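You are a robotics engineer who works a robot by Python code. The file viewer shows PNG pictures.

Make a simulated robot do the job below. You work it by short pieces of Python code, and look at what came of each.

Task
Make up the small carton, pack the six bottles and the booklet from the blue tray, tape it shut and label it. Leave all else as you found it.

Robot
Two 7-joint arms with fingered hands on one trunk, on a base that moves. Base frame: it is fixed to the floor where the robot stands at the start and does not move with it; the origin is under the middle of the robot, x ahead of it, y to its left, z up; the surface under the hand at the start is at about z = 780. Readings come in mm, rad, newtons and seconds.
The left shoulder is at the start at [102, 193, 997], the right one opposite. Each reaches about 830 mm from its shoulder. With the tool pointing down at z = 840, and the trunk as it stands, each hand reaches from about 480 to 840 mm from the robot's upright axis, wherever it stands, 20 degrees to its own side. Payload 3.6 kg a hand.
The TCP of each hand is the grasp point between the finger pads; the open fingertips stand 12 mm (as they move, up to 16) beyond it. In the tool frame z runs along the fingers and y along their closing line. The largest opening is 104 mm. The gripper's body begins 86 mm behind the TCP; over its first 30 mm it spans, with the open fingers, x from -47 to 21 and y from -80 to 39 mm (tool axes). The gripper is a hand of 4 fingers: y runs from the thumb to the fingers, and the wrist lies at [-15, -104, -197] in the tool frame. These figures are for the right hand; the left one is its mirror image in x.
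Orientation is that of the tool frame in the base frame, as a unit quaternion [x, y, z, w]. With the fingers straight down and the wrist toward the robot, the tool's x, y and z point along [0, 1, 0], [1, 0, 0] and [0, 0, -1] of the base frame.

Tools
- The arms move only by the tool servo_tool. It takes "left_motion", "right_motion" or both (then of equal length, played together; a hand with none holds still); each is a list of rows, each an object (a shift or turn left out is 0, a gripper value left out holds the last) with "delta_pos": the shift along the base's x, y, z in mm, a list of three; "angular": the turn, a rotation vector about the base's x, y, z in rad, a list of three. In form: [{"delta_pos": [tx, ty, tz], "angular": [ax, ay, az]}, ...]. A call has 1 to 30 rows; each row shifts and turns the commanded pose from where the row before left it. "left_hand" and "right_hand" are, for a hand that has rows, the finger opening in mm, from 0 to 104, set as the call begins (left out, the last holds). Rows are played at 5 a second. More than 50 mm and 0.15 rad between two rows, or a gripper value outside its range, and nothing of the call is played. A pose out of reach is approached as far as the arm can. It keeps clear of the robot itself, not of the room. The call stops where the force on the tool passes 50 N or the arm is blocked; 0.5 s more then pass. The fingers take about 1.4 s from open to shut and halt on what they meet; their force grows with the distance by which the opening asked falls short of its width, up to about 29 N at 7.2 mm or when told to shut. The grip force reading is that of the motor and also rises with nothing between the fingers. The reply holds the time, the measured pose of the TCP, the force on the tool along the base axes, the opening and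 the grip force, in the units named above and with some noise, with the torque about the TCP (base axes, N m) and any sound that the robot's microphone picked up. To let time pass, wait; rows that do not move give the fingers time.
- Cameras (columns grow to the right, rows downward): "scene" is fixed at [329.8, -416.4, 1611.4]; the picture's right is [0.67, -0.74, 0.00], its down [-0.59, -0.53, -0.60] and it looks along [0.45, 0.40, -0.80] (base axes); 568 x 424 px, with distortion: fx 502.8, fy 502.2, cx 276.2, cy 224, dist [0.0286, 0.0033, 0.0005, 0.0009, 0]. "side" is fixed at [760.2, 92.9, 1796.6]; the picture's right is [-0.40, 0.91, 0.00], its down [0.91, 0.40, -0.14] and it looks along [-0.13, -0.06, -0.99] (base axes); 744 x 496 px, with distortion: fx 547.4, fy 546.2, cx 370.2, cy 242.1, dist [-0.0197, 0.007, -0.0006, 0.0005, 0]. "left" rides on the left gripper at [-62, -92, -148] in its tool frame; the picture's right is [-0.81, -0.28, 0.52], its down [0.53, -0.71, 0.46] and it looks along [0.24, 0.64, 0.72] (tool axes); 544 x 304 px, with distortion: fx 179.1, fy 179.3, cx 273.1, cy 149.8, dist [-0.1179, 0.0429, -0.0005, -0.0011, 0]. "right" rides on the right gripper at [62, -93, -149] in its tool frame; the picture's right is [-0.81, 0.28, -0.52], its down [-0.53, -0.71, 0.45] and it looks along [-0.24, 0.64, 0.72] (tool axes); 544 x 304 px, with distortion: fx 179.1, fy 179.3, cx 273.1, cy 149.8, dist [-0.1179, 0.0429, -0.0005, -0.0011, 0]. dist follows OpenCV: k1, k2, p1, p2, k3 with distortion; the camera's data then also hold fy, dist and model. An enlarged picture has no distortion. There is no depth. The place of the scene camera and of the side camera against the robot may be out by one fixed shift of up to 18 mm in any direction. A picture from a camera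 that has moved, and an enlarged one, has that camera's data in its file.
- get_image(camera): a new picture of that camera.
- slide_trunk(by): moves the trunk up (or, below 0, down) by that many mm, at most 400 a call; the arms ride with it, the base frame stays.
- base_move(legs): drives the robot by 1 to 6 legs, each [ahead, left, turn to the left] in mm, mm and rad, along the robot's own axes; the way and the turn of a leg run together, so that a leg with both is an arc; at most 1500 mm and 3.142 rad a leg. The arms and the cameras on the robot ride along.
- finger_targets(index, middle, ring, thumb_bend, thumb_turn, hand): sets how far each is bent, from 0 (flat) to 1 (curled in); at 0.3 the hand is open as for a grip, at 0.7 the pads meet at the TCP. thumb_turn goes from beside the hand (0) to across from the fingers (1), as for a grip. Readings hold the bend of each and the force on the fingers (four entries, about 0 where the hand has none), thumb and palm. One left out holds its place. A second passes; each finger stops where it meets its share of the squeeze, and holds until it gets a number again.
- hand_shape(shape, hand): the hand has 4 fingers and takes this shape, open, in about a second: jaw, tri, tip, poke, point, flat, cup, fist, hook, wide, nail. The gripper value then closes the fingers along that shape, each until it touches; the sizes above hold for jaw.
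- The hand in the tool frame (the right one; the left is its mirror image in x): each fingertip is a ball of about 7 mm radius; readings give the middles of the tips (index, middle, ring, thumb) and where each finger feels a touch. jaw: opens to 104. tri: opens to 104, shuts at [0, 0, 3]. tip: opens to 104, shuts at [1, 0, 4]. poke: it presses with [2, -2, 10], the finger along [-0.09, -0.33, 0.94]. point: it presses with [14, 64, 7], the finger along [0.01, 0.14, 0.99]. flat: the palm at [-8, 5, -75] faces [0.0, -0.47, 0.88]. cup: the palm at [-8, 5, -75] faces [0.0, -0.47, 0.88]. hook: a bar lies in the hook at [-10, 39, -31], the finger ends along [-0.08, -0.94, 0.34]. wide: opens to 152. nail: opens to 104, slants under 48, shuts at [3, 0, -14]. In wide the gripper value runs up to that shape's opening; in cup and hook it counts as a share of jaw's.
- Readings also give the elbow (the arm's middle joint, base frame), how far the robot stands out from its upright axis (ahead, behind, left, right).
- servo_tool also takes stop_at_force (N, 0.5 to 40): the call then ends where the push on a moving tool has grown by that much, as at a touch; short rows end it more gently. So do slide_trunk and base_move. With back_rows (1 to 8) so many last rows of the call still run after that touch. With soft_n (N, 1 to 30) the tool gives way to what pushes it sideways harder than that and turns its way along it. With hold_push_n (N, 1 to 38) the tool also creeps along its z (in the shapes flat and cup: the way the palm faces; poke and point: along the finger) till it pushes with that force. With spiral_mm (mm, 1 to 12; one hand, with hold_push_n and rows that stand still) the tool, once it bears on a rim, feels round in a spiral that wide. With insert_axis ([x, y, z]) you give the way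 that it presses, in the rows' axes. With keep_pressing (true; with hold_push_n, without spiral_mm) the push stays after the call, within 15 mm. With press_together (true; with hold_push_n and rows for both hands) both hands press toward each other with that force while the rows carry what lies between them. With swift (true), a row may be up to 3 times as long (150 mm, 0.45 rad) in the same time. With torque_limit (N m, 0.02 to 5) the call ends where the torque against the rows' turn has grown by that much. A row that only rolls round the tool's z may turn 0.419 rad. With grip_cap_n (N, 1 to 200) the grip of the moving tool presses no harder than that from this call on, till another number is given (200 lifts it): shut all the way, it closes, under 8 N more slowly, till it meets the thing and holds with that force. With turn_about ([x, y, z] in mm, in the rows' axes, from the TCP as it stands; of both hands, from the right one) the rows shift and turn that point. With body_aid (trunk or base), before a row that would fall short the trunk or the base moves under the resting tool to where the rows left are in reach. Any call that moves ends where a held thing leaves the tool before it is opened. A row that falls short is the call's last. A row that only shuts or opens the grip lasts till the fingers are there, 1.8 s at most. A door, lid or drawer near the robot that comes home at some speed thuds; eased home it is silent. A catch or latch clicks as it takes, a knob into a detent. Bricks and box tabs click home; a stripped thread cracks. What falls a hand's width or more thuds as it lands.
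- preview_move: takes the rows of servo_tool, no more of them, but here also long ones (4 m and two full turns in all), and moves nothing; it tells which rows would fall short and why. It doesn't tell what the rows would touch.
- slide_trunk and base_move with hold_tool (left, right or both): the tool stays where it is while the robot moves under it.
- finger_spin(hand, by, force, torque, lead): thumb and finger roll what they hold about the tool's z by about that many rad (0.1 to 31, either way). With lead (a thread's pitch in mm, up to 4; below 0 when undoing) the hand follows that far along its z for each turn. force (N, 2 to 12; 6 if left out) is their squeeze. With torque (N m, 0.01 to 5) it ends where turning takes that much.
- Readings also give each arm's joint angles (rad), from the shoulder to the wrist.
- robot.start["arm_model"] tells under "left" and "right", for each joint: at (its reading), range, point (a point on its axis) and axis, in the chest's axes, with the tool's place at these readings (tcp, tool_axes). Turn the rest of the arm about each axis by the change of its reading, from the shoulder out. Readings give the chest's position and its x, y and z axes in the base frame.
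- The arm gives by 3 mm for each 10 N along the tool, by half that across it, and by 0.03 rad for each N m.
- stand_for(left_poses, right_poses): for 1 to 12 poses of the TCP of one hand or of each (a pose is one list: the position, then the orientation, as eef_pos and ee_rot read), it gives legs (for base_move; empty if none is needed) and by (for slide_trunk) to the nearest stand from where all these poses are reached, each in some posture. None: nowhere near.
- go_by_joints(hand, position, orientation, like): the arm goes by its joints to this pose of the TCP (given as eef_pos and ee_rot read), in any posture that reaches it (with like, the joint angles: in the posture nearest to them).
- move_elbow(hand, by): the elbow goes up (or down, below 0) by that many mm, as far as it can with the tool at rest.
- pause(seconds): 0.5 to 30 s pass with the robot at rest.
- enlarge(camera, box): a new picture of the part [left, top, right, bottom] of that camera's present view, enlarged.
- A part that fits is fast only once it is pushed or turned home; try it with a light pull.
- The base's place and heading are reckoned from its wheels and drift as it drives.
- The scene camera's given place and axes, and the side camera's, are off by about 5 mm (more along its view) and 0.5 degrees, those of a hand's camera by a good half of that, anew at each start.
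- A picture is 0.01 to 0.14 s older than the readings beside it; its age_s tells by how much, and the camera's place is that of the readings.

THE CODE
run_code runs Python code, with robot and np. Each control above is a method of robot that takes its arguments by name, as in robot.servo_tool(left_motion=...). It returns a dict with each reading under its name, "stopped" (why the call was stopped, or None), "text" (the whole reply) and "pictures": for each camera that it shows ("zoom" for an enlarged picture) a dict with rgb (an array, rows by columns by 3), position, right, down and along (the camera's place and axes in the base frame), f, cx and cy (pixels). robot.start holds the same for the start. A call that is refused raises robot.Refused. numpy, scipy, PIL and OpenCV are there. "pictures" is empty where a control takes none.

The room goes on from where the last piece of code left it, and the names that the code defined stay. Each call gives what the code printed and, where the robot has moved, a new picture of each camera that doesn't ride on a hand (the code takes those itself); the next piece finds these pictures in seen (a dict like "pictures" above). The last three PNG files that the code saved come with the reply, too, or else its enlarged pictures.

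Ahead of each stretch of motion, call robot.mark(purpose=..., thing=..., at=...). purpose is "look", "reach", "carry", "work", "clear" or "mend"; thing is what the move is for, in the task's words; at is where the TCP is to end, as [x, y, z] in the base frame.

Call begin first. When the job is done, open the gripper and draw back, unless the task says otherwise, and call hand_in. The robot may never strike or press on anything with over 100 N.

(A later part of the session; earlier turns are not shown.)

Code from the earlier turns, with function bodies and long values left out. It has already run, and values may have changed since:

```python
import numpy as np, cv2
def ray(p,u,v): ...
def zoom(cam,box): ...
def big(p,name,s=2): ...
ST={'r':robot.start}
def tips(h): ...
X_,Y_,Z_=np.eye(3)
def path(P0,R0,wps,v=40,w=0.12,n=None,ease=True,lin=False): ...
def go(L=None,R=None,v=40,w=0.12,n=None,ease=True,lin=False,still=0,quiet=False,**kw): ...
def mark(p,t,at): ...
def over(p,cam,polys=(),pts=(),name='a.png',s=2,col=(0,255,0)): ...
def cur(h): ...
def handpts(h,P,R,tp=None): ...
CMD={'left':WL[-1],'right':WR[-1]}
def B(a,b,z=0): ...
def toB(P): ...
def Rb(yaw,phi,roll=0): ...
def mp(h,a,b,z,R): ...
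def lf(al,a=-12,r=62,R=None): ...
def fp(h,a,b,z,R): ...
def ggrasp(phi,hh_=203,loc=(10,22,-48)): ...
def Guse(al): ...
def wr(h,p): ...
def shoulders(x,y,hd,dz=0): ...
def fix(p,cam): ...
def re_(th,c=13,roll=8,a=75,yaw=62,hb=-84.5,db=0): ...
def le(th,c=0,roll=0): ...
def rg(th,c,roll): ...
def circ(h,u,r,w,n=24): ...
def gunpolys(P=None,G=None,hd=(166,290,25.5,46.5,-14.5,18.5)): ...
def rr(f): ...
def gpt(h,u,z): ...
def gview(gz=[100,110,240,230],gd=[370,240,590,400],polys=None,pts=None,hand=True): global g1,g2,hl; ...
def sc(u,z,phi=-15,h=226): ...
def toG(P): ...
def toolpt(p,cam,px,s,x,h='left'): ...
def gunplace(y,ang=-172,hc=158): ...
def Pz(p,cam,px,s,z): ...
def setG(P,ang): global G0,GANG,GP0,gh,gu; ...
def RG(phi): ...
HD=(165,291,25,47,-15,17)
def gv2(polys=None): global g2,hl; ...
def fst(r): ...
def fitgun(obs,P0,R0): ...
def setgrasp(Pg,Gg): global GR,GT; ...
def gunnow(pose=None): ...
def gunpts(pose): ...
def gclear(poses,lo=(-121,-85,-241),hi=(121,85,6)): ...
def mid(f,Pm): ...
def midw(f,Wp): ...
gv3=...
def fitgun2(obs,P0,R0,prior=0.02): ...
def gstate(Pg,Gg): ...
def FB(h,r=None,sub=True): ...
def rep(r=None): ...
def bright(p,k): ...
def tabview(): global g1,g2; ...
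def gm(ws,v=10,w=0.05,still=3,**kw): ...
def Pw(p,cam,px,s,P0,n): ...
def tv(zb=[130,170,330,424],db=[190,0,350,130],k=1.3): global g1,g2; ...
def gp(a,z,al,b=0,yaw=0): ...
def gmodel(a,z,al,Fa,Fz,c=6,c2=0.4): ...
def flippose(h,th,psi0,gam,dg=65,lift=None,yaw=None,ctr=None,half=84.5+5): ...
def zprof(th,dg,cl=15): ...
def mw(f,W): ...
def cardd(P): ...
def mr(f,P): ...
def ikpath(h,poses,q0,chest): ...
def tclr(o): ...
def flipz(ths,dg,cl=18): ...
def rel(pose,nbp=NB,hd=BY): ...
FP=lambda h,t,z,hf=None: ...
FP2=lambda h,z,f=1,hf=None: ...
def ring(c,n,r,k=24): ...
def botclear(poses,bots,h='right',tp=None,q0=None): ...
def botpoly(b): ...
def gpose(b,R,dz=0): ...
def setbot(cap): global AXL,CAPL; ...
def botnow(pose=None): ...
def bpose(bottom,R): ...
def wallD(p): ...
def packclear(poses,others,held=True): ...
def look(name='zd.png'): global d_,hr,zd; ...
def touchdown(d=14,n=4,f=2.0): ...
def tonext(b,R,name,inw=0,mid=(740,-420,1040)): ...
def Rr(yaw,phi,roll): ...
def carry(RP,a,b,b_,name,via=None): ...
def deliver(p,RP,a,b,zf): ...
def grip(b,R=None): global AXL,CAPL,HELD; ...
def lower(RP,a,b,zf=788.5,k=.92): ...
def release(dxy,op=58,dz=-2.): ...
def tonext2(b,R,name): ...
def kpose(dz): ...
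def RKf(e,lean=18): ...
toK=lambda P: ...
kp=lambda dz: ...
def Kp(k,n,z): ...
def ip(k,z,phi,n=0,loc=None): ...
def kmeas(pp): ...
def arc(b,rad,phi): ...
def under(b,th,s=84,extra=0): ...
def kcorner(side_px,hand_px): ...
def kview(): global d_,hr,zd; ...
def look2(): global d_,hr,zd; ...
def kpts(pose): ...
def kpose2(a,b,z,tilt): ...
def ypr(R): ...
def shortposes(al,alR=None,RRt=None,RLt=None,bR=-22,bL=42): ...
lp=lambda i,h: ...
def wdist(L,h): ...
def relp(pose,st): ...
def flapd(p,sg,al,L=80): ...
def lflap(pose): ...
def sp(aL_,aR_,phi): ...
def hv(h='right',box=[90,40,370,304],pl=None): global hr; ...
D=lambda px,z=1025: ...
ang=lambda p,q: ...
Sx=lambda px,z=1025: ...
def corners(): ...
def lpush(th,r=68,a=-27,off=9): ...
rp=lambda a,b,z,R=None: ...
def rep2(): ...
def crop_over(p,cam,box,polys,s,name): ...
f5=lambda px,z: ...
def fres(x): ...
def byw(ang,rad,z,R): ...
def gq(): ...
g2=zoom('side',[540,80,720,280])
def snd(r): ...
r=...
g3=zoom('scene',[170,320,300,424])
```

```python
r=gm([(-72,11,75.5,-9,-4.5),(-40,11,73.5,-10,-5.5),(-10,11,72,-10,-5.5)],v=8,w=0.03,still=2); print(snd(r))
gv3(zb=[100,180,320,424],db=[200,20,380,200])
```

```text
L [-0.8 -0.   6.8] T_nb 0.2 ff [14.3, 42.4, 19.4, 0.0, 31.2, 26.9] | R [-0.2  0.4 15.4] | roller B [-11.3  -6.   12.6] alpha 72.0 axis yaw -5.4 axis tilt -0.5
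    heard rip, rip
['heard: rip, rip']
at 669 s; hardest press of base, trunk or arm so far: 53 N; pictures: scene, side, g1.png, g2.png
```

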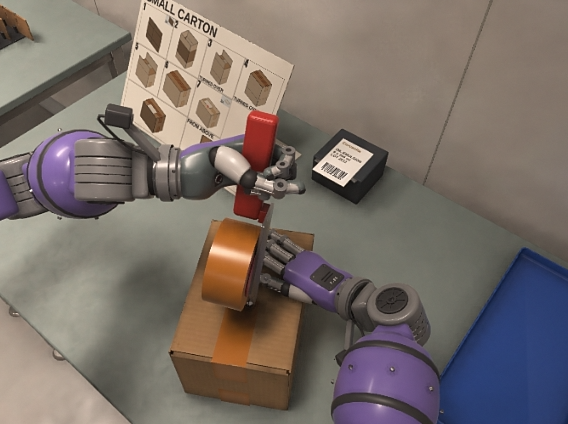

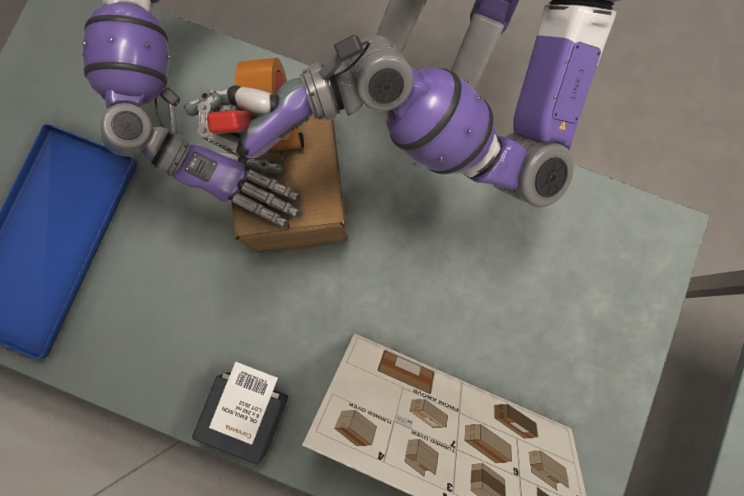

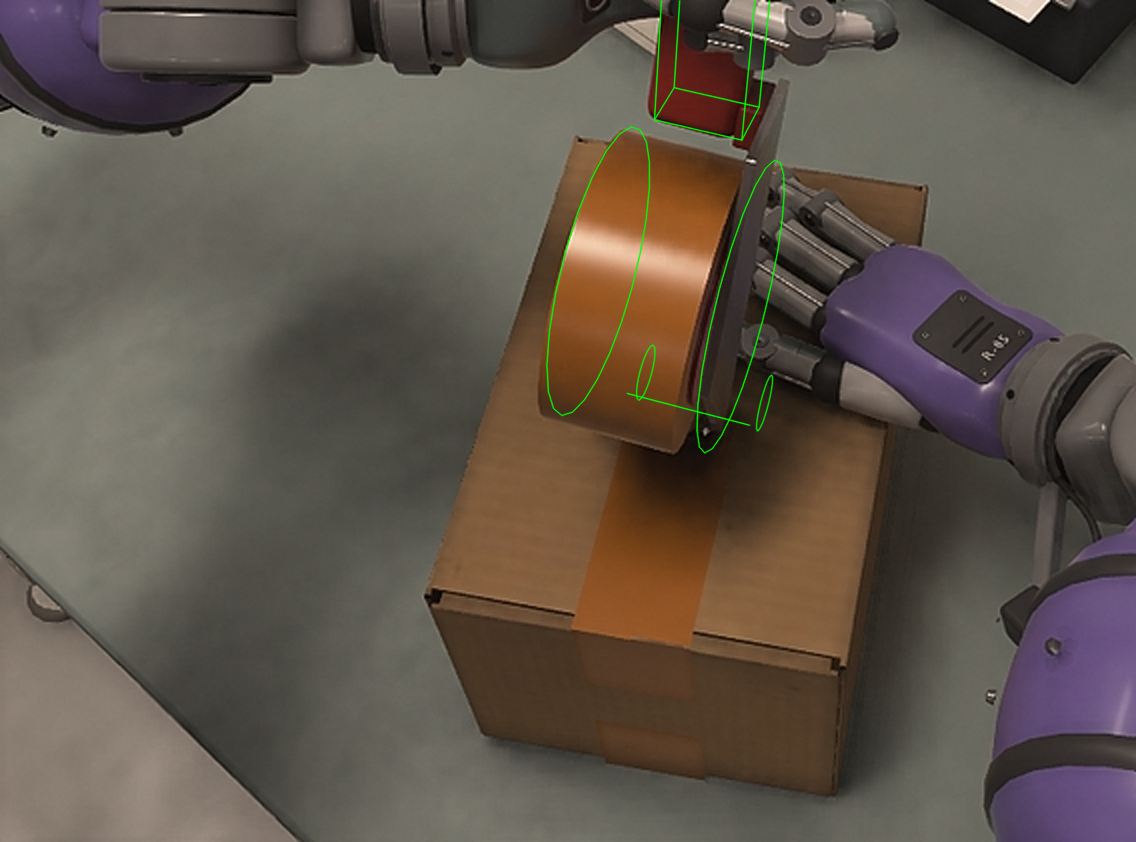

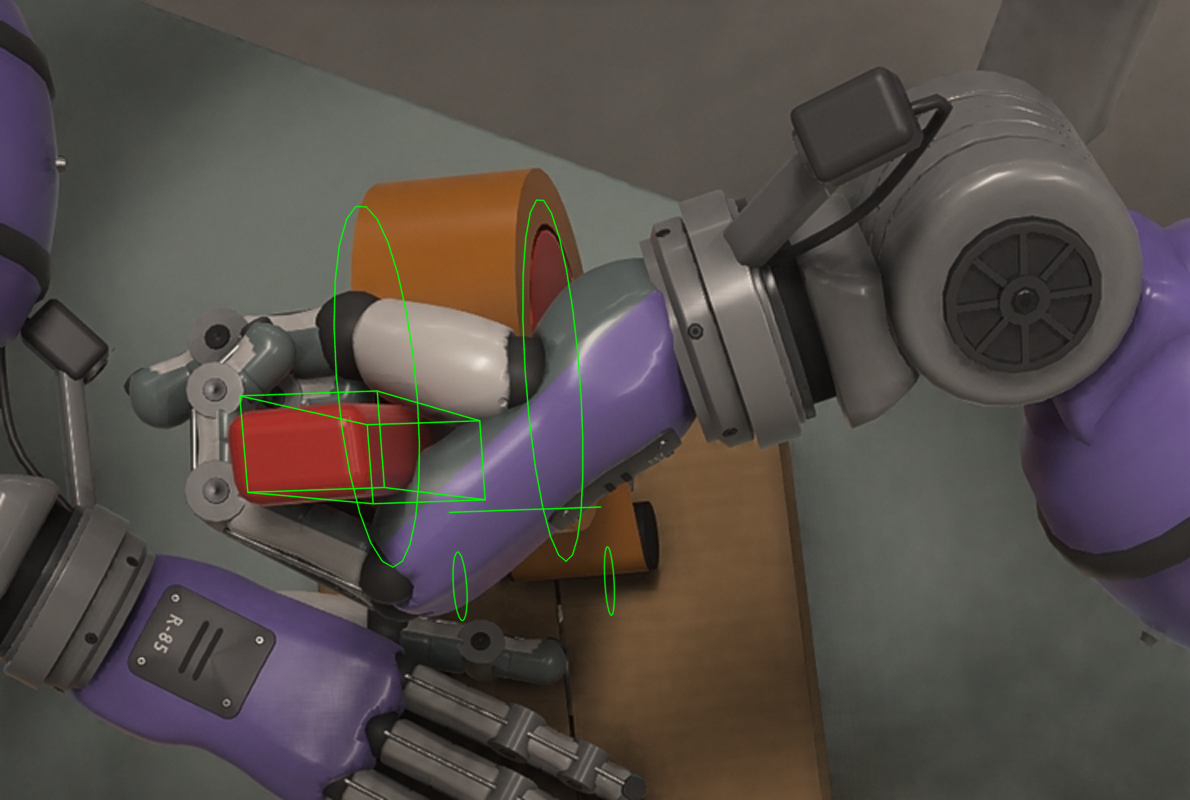

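```python
H3=rp(52,-48,1,Rb(58,22.5))
mark('work','carton',H3[0])
r=go(R=[rp(66,19,17,Rb(58,23.5)),rp(59,-15,20,Rb(58,23.5)),rp(52,-47,15,Rb(58,23)),H3],v=14,still=1,quiet=True)
rep(); print([toB(t).round(0) for t in tips('right')],r['right_finger forces'])
def rollerview(box=[235,95,345,215]):
    global g2
    g2=zoom('side',box); z=dict(g2); z['rgb']=np.clip(g2['rgb']*1.5,0,255)
    over(z,'side',[[B(-118,0,16.5),B(118,0,16.5)],[B(-118,26.5,16.5),B(118,26.5,16.5)]]+[[B(a,20,16.5),B(a,45,16.5)] for a in range(-100,121,20)],name='g2.png',s=1.6)
rollerview()
```

```text
L [-0.3  0.4  7.7] T_nb 0.02 ff [13.4, 41.4, 20.4, 0.0, 31.2, 26.5] | R [-0.6  2.   9.2] | roller B [-9.1 -6.2 14.8] alpha 72.4 axis yaw -5.4 axis tilt -0.5
    heard rip
[array([ 50., -48.,   9.]), array([ 76., -50.,  11.]), array([ 89., -70.,  10.]), array([  1., -73.,  12.])] [2.9, 2.5, 2.5, 0.0, 1.1, 0.0]
at 671 s; hardest press of base, trunk or arm so far: 53 N; pictures: scene, side, g2.png
```

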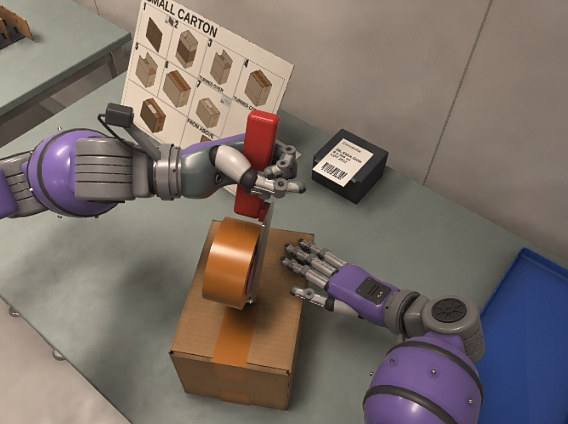

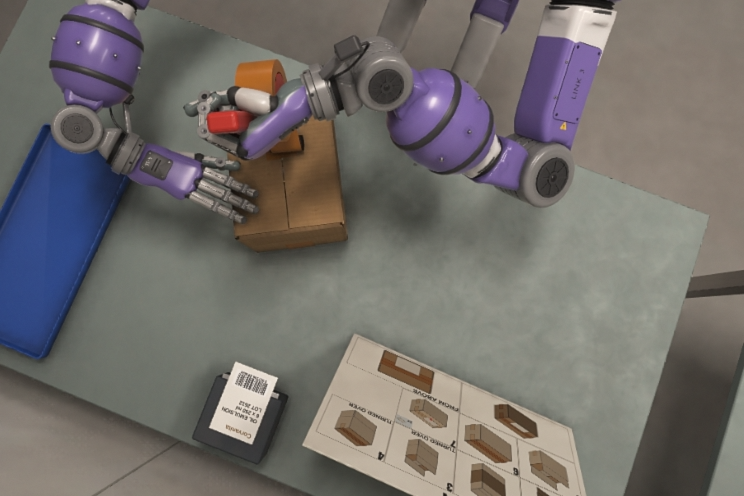

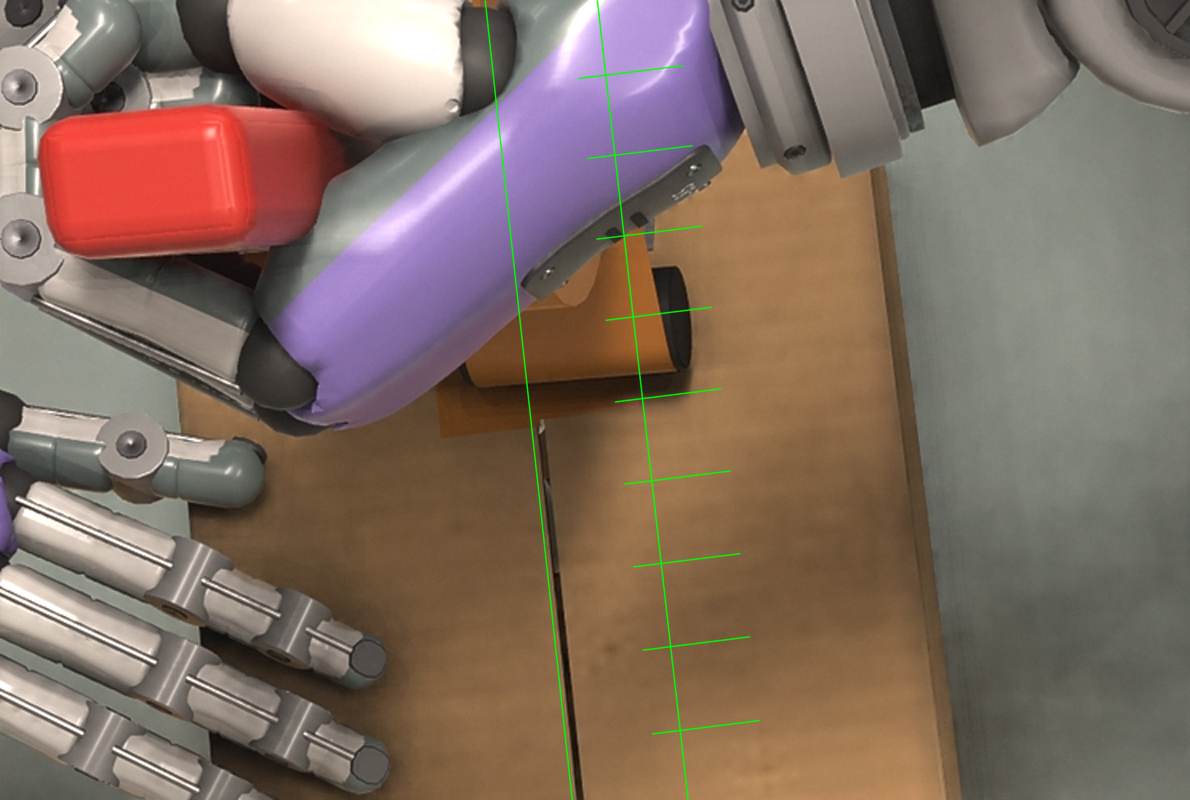

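```python
mark('work','tape on the top seam',gp(114,9,64,-20,-3.5)[0])
r=gm([(-12,16,72,-12,-5),(-12,16,72,-21,-4),(-6,11.5,71.5,-21,-3.5),(50,11,68,-21,-3.5)],v=7,w=0.03,still=2); print(snd(r))
rollerview([235,115,345,235])
```

```text
L [-1.2 -0.2  7.4] T_nb 0.36 ff [16.3, 43.3, 18.8, 0.1, 31.7, 26.7] | R [-0.2  2.6 11.7] | roller B [ 45.7 -19.   11.6] alpha 67.4 axis yaw -3.2 axis tilt -0.2
    heard rip
['heard: rip']
at 675 s; hardest press of base, trunk or arm so far: 53 N; pictures: scene, side, g2.png
```

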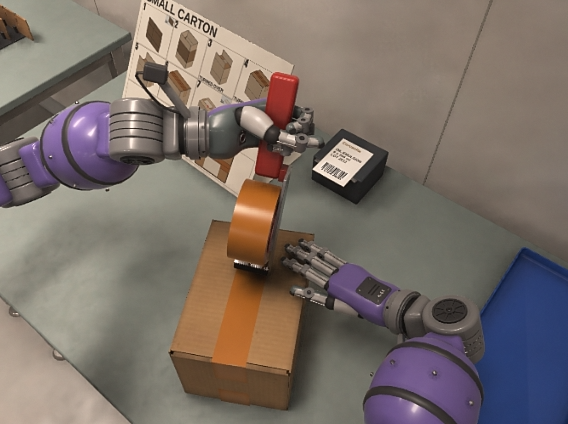

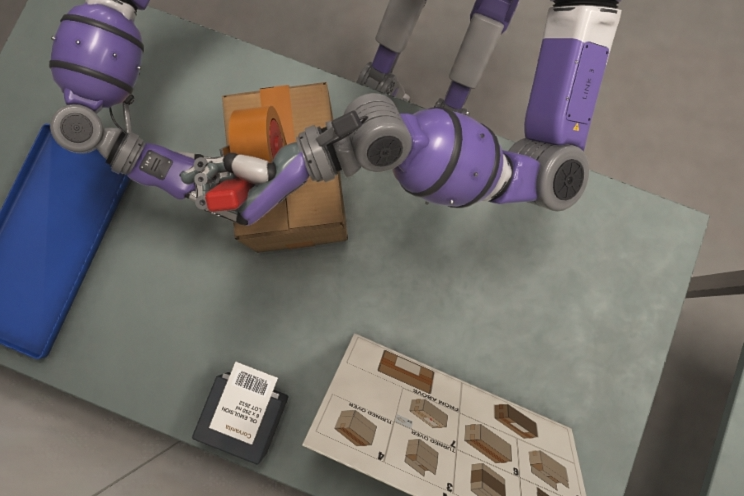

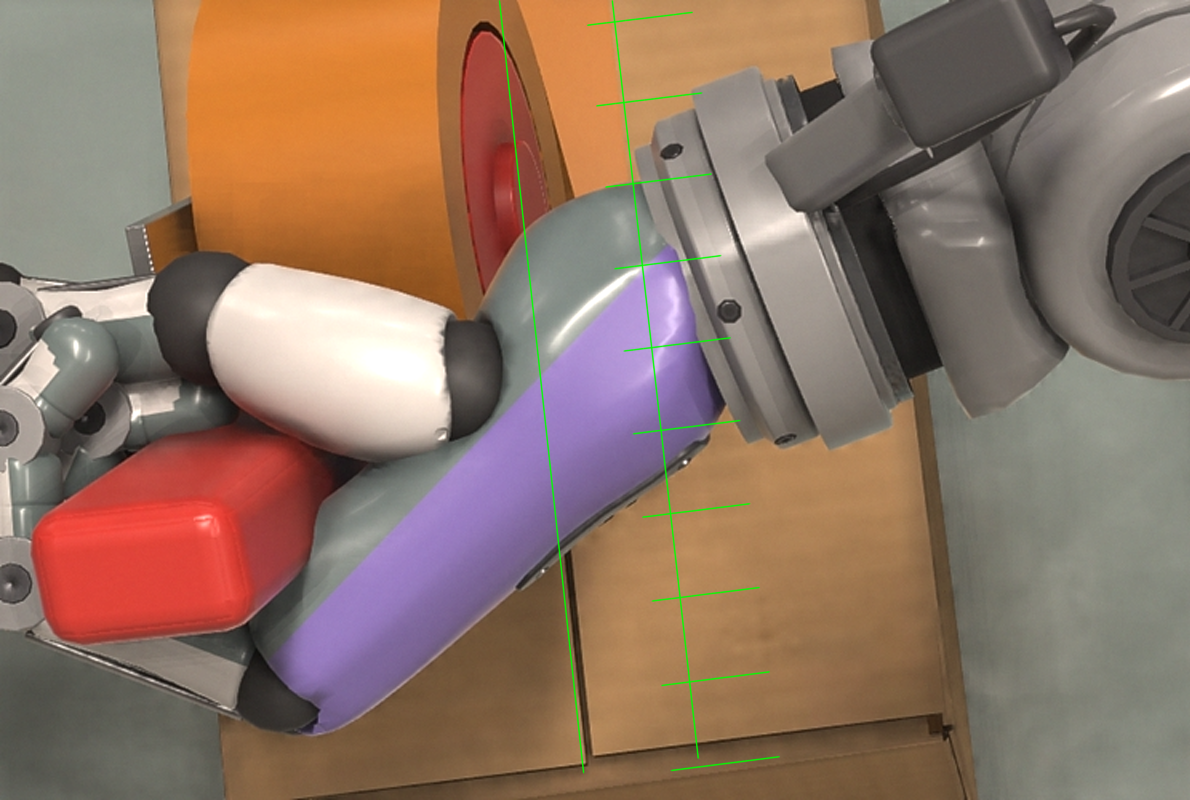

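```python
g1=zoom('scene',[205,170,315,310]); z=dict(g1); z['rgb']=np.clip(g1['rgb']*1.6,0,255)
over(z,'scene',[[B(-118,0,4.5),B(118,0,4.5)],[B(-118,24,4.5),B(118,24,4.5)],[B(-118,-24,4.5),B(118,-24,4.5)]],name='g1.png',s=2)
hr=zoom('right',[150,0,400,180]); big(bright(hr,1.4),'hr.png',2)
```

```text
at 675 s; hardest press of base, trunk or arm so far: 53 N; pictures: g1.png, hr.png
```

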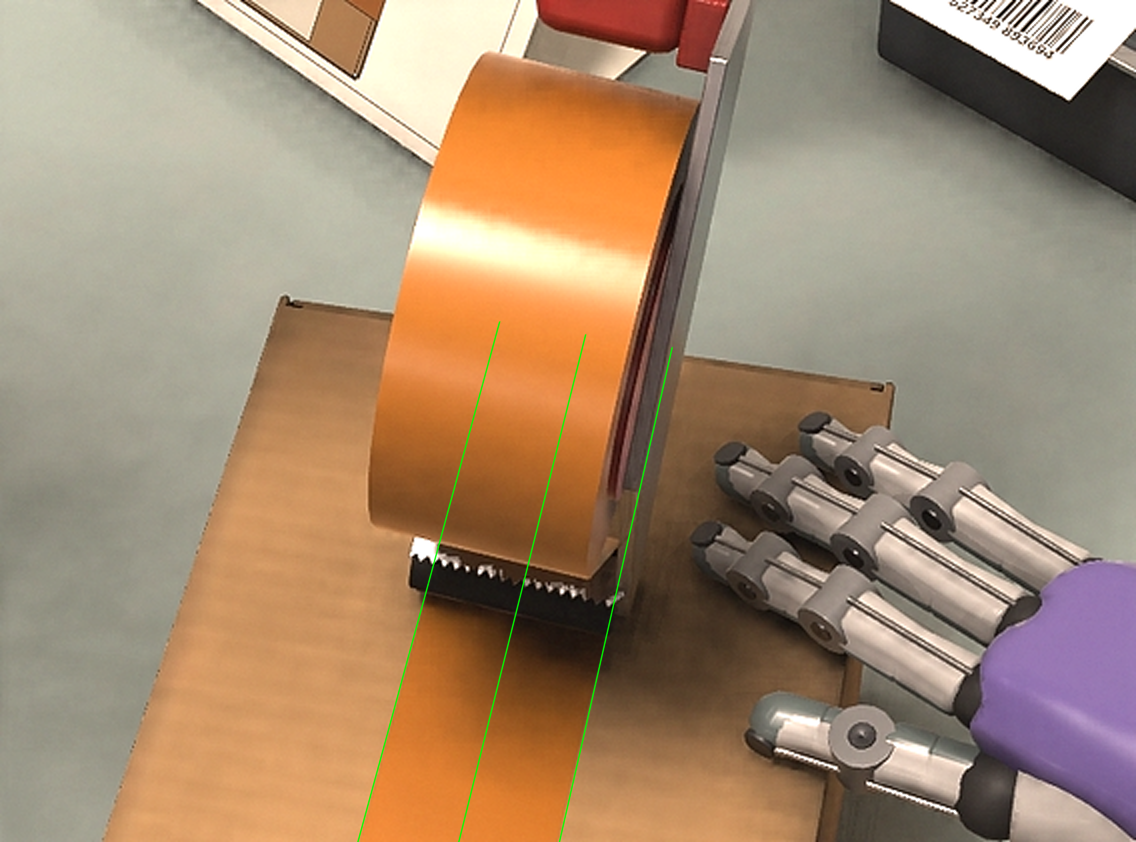

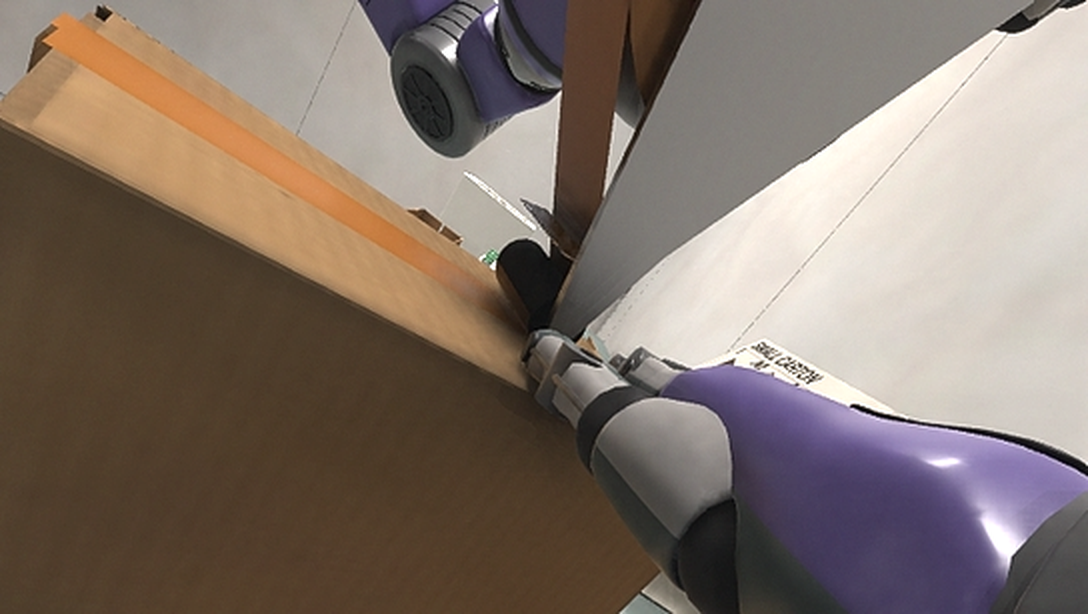

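```python
r=gm([(114,9.5,64,-21,-3.5)],v=9,w=0.03,still=1); print(snd(r))
def sv(box=[215,160,325,300],name='g1.png'):
    global g1
    g1=zoom('scene',box); z=dict(g1); z['rgb']=np.clip(g1['rgb']*1.6,0,255)
    over(z,'scene',[[B(-118,b,4.5),B(118,b,4.5)] for b in(-24,24)]+[[B(a,24,4.5),B(a,40,4.5)] for a in range(40,121,20)],name=name,s=1.6)
sv(); hr=zoom('right',[200,20,400,180]); big(bright(hr,1.4),'hr.png',1.6)
print(np.round(r['left_joint angles'],2),r['left_elbow'])
```

```text
L [0.9 0.5 7.3] T_nb 0.2 ff [15.5, 40.7, 18.6, 0.0, 30.3, 25.6] | R [ 0.2  3.2 11.8] | roller B [111.2 -19.5  12.6] alpha 63.6 axis yaw -3.1 axis tilt 0.2
    heard rip, rip
['heard: rip, rip']
[ 1.6  0.5 -0.8  1.6  0.8 -0.6  2.3] [476.5, 247.3, 1048.4]
at 678 s; hardest press of base, trunk or arm so far: 53 N; pictures: scene, side, g1.png, hr.png
```

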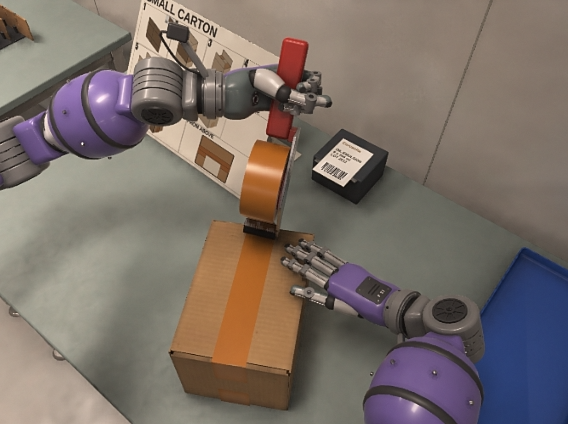

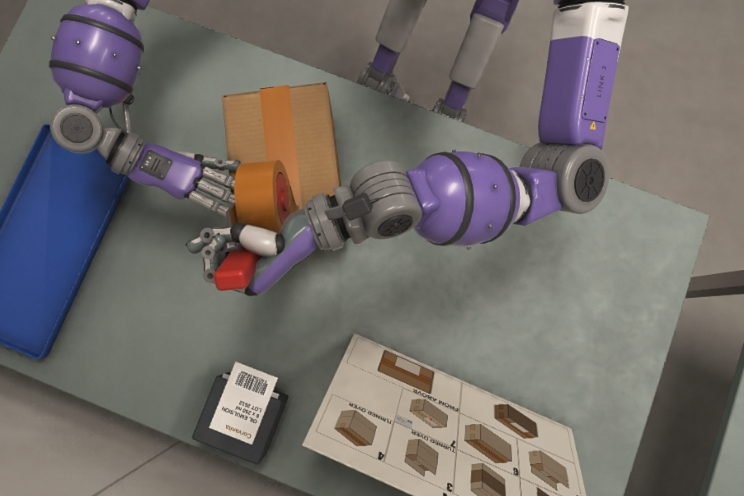

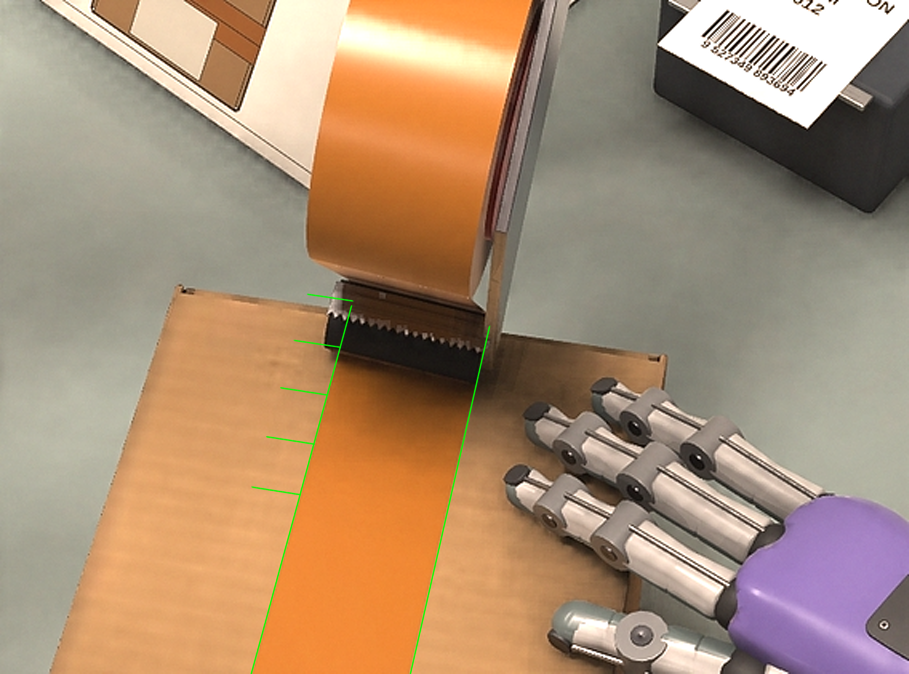

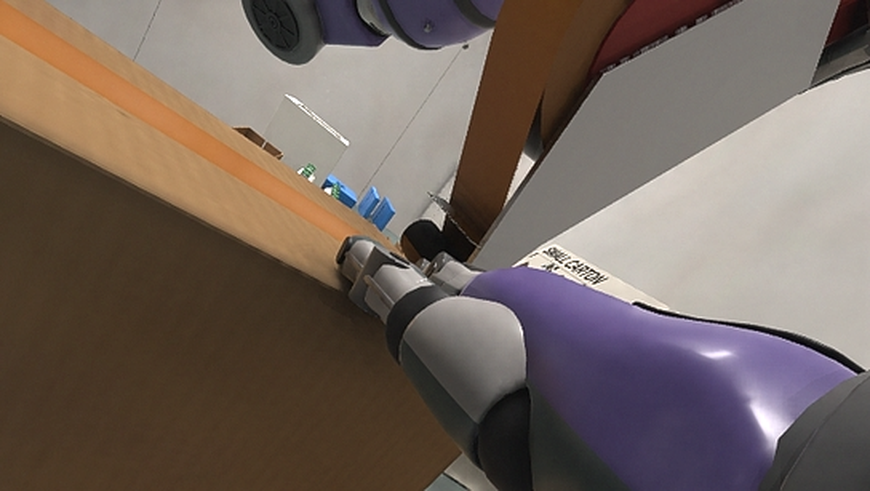

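```python
for x in [(108,16.5,54,0,6.5),(112,16.5,40,0,5.5),(119,15.5,31,1,4),(127,11,28,3.5,3),(132,0,28,4.5,0),(132,-48,28,4.5,0)]: print(x,gmodel(*x))
ws=[(118,8,54,-21,-3.5),(121,7,40,-20,-3.5),(124,7,31,-19,-3.5)]
p=path(*cur('left'),[gp(*x) for x in ws+[(122,-46,28,-19,-3.5)]],10,0.05,lin=True)
print('handle end / hand',[ (gunnow(q)[0]+gunnow(q)[1].apply([291,36,0])).round(0) for q in p[-3:]], p[-1][0].round(0), wr('left',p[-1]).round(0))
r=gm(ws,v=6,w=0.05,still=2); print(snd(r)); print(np.round(r['left_joint angles'],2),r['left_elbow'])
sv(); g2=zoom('side',[230,180,360,320]); z=dict(g2); z['rgb']=np.clip(g2['rgb']*1.4,0,255); over(z,'side',gunpolys(*gunnow(),HD)[:2]+[[B(-118,0,4.5),B(118,0,4.5)]],name='g2.png',s=1.4)
```

```text
(108, 16.5, 54, 0, 6.5) [118.7   6.1]
(112, 16.5, 40, 0, 5.5) [120.6   4. ]
(119, 15.5, 31, 1, 4) [121.2   9.5]
(127, 11, 28, 3.5, 3) [122.8  15. ]
(132, 0, 28, 4.5, 0) [119.2  20.6]
(132, -48, 28, 4.5, 0) [119.2 -27.4]
handle end / hand [array([ 914.,   12., 1078.]), array([ 915.,   12., 1068.]), array([ 916.,   13., 1063.])] [ 892.  -68. 1060.] [ 760.  112. 1070.]
L [ 0.2 -0.3  0.4] T_nb -0.38 ff [11.6, 39.0, 23.3, 0.0, 31.0, 26.7] | R [-0.4  1.4 11.6] | roller B [128.8 -19.1   3.6] alpha 32.1 axis yaw -3.4 axis tilt 0.3
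[]
[ 1.7  0.3 -0.8  1.   1.6 -0.7  1.8] [492.2, 217.0, 1059.2]
at 684 s; hardest press of base, trunk or arm so far: 53 N; pictures: scene, side, g1.png, g2.png
```

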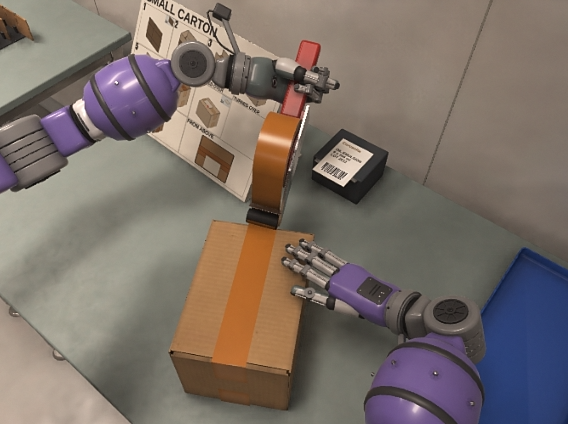

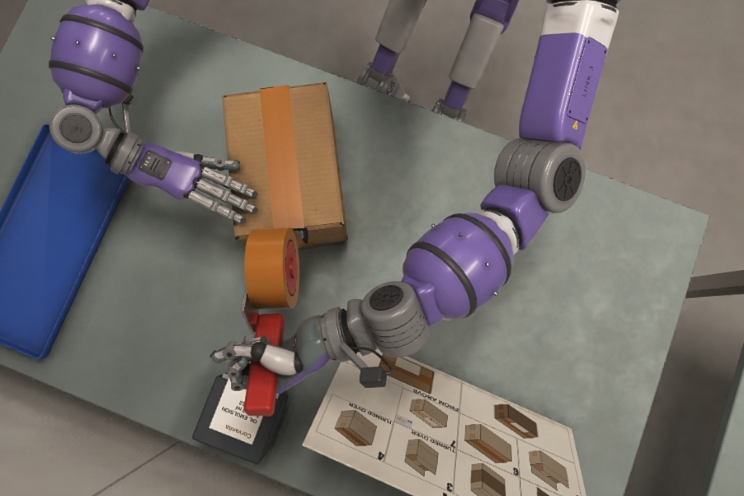

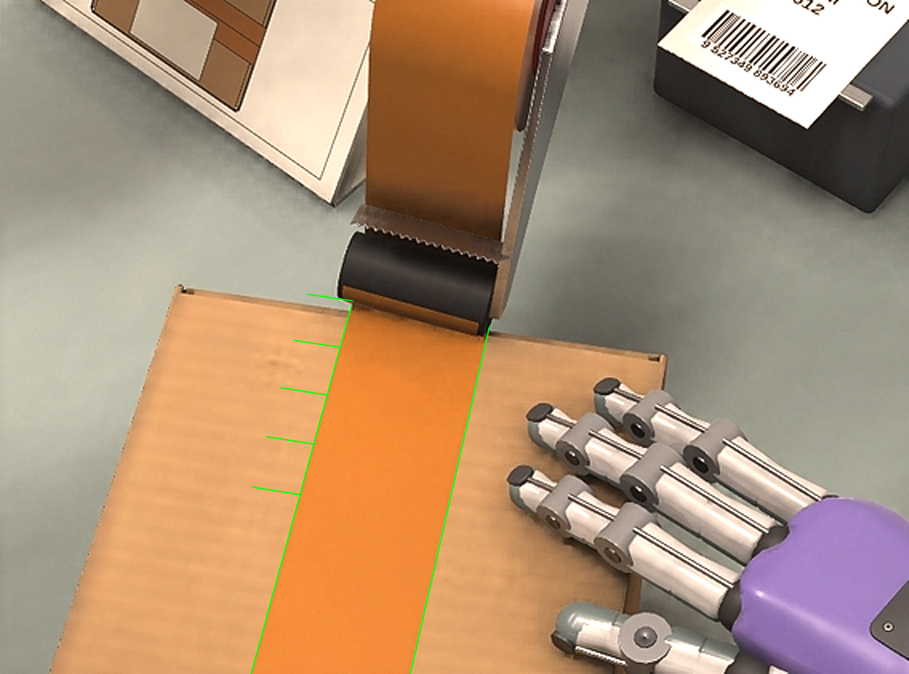

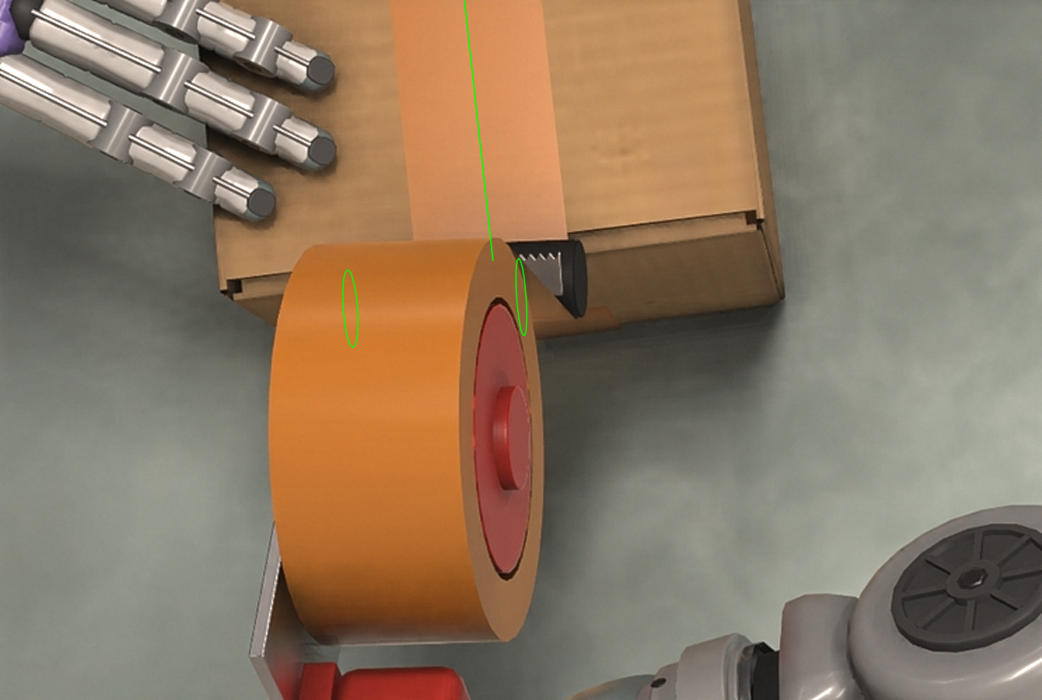

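```python
def tri2(A):
    M=np.zeros((3,3)); v=np.zeros(3); rs=[]
    for p_,cam,s_,px in A:
        o,d=ray(fix(p_,cam),(px[0]+.5)/s_-.5,(px[1]+.5)/s_-.5); d=d/np.linalg.norm(d); Q=np.eye(3)-np.outer(d,d); M+=Q; v+=Q@o; rs.append((o,Q))
    X=np.linalg.solve(M,v); return X,[round(np.linalg.norm(Q@(X-o)),1) for o,Q in rs]
X,e=tri2([(g1,'scene',1.6,(349,265)),(g2,'side',1.4,(580,278))]); print('left end',toB(X).round(1),e)
X,e=tri2([(g1,'scene',1.6,(178,288)),(g2,'side',1.4,(761,219))]); print('far left corner',toB(X).round(1),e)
X,e=tri2([(g1,'scene',1.6,(665,357)),(g2,'side',1.4,(222,293))]); print('far right corner',toB(X).round(1),e)
def cardd(p):
    A=np.array([791,74,780.]); C=np.array([940,75,1054.]); e1=(C-A)/np.linalg.norm(C-A); v=p-A; k=np.clip(v@e1,0,np.linalg.norm(C-A)); y=np.clip(v[1],0,421); return np.linalg.norm(v-k*e1-y*Y_)
for x in [(122,9,28,-19,-3.5),(121,-46,28,-19,-3.5),(150,-32,46,-19,-3.5)]:
    P,R=gp(*x); print(x,[round(cardd(q)-r_) for q,r_ in handpts('left',P,R,ST['r']['left_fingertips'])],round(cardd(gunnow((P,R))[0]+gunnow((P,R))[1].apply([285,36,-10]))-15))
```

```text
left end [128.5  26.9  12.8] [np.float64(0.2), np.float64(0.2)]
far left corner [115.4  84.4   3.1] [np.float64(0.2), np.float64(0.2)]
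far right corner [117.2 -84.6   2.6] [np.float64(0.1), np.float64(0.1)]
(122, 9, 28, -19, -3.5) [133, 127, 136, 152, 133, 134, 104, 66, 133, 95] 75
(121, -46, 28, -19, -3.5) [117, 112, 119, 142, 97, 109, 79, 49, 110, 92] 51
(150, -32, 46, -19, -3.5) [162, 153, 158, 173, 175, 159, 131, 87, 165, 106] 113
at 684 s; hardest press of base, trunk or arm so far: 53 N; pictures: none, as the robot has not moved
```

```python
r=gm([(121.5,3,29.5,-19,-3.5),(118.5,-1,28,-19,-3.5)],v=4,w=0.03,still=2); print(snd(r))
Fa=FB('left')[0]; aw=118.5+np.clip((Fa-4.8)*1.7,-5,5); print('aw',aw)
r=gm([(aw,-6,28,-19,-3.5),(aw,-25,28,-19,-3.5)],v=6,w=0.03,still=2); print(snd(r))
Fa=FB('left')[0]; aw=aw+np.clip((Fa-4.8)*1.7,-4,4); print('aw',aw)
r=gm([(aw,-30,28,-19,-3.5),(aw,-46,28,-19,-3.5)],v=6,w=0.03,still=2); print(snd(r))
g2=zoom('side',[230,190,350,300]); z=dict(g2); z['rgb']=np.clip(g2['rgb']*1.7,0,255); over(z,'side',[[B(120,b,0),B(120,b,-161)] for b in(-24,24)]+[[B(120,24,z_),B(120,45,z_)] for z_ in(0,-25,-50,-75,-100)],name='g2.png',s=1.6)
sv()
```

```text
L [14.3 -2.3 12.6] T_nb -0.45 ff [14.3, 43.6, 22.9, 0.0, 32.4, 27.9] | R [-1.8  0.7 12.3] | roller B [128.8 -15.6   1.2] alpha 29.6 axis yaw -3.8 axis tilt 0.0
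[]
aw 123.5
L [21.7 -3.4 21. ] T_nb 0.36 ff [23.2, 52.7, 17.2, 0.0, 34.6, 28.7] | R [-4.6  0.6 10.1] | roller B [131.  -10.4 -10.7] alpha 27.7 axis yaw -4.4 axis tilt -0.7
[]
aw 127.5
L [21.4 -3.2 21.7] T_nb 1.15 ff [41.6, 61.7, 13.2, 0.0, 43.5, 23.6] | R [-2.7  0.6 11.4] | roller B [129.8  -3.3 -25.9] alpha 26.1 axis yaw -5.4 axis tilt -1.7
[]
at 690 s; hardest press of base, trunk or arm so far: 53 N; pictures: scene, side, g2.png, g1.png
```

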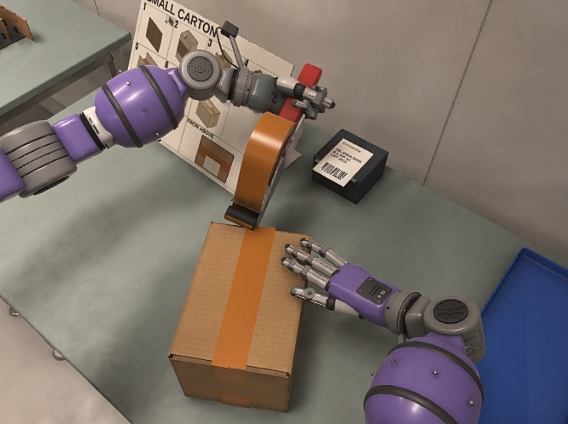

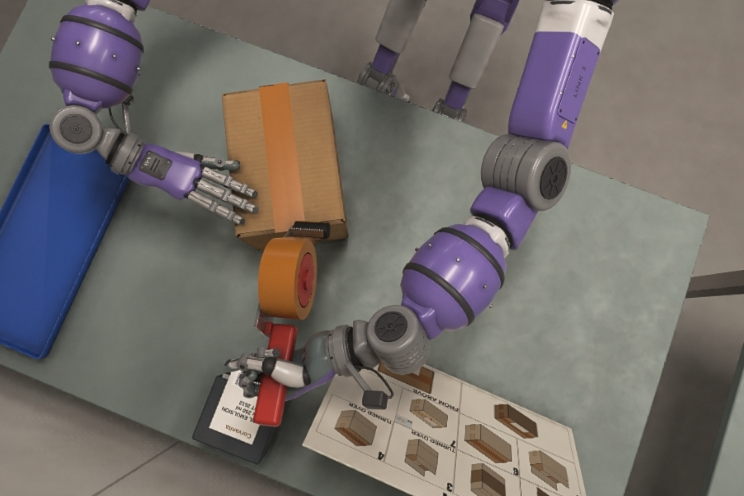

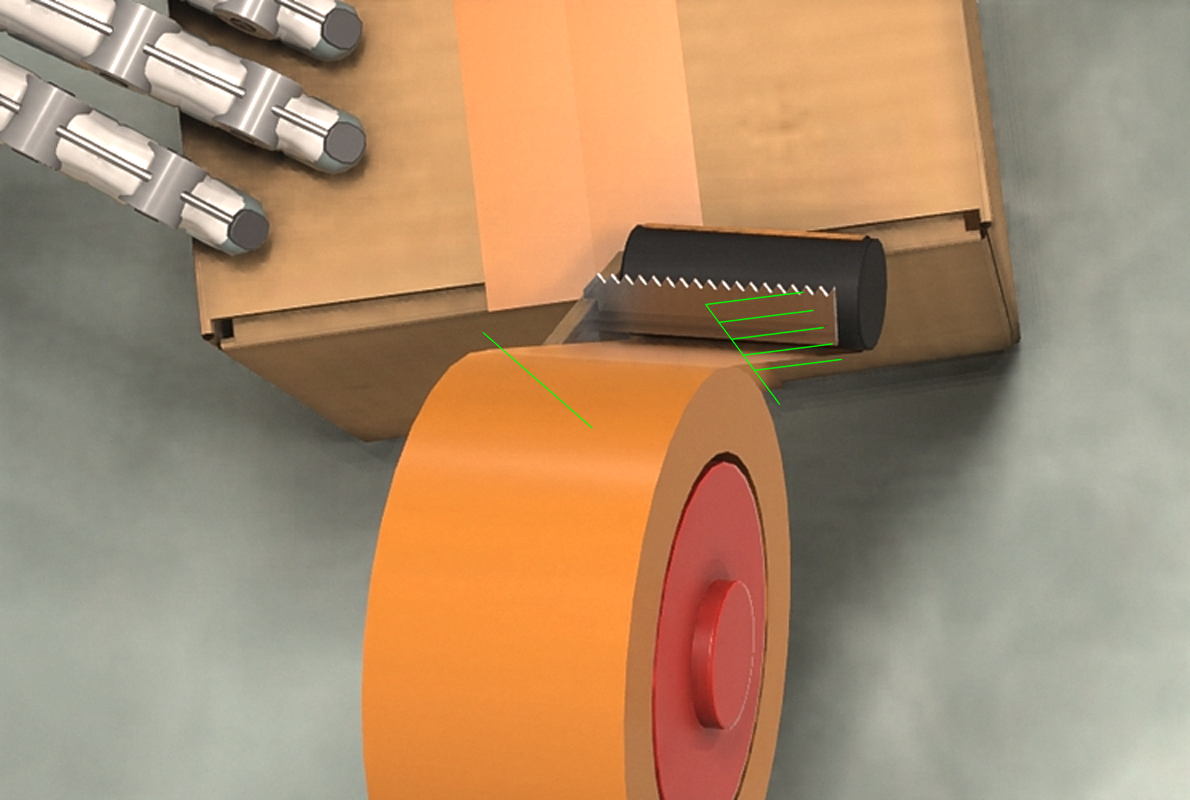

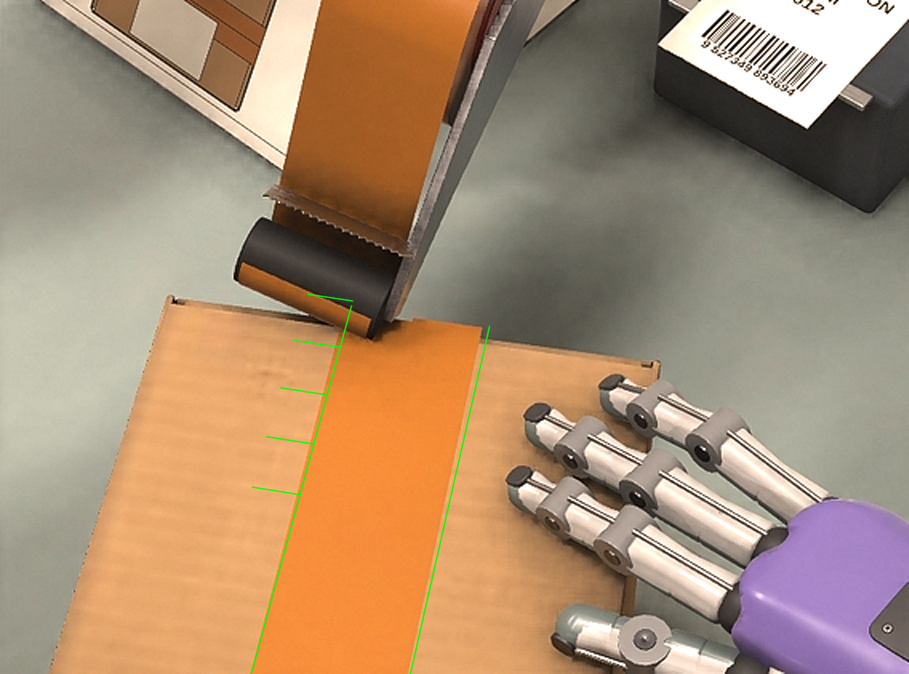

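```python
mark('mend','tape gun',gp(131,14,30,-22,-3.5)[0])
r=gm([(128,-10,28,-19,-3.5),(131,12,29,-22,-3.5)],v=12,w=0.03,still=2); print(snd(r)); gq()
g1=zoom('scene',[200,40,350,260]); g2=zoom('side',[200,200,360,440]); pl_=gunpolys(*gunnow(),HD)
over(g1,'scene',pl_,name='g1.png',s=2.4); over(g2,'side',pl_,name='g2.png',s=2)
```

```text
L [ 0.1 -0.1  0.2] T_nb -0.43 ff [21.0, 39.0, 16.2, 0.1, 35.6, 26.8] | R [-0.8  2.4 11.7] | roller B [131.2 -20.3  13.3] alpha 29.1 axis yaw -3.2 axis tilt 0.1
[]
692.2 [0.86, 0.96, 0.97, 0.75, 1.0] [21.0, 39.0, 16.2, 0.1, 35.6, 26.8] [[-5, -12, -31], [9, -11, -52], [24, -17, -58], [14, 6, -6]] [-0.1, 0.5, -4.1] [-0.07, -0.54, 0.0] [[-11.0, 21.7, -49.5], [9.0, -8.5, -50.9], [28.1, 14.9, -56.1], [-1.9, -14.8, -66.9]]
at 692 s; hardest press of base, trunk or arm so far: 53 N; pictures: scene, side, g1.png, g2.png
```

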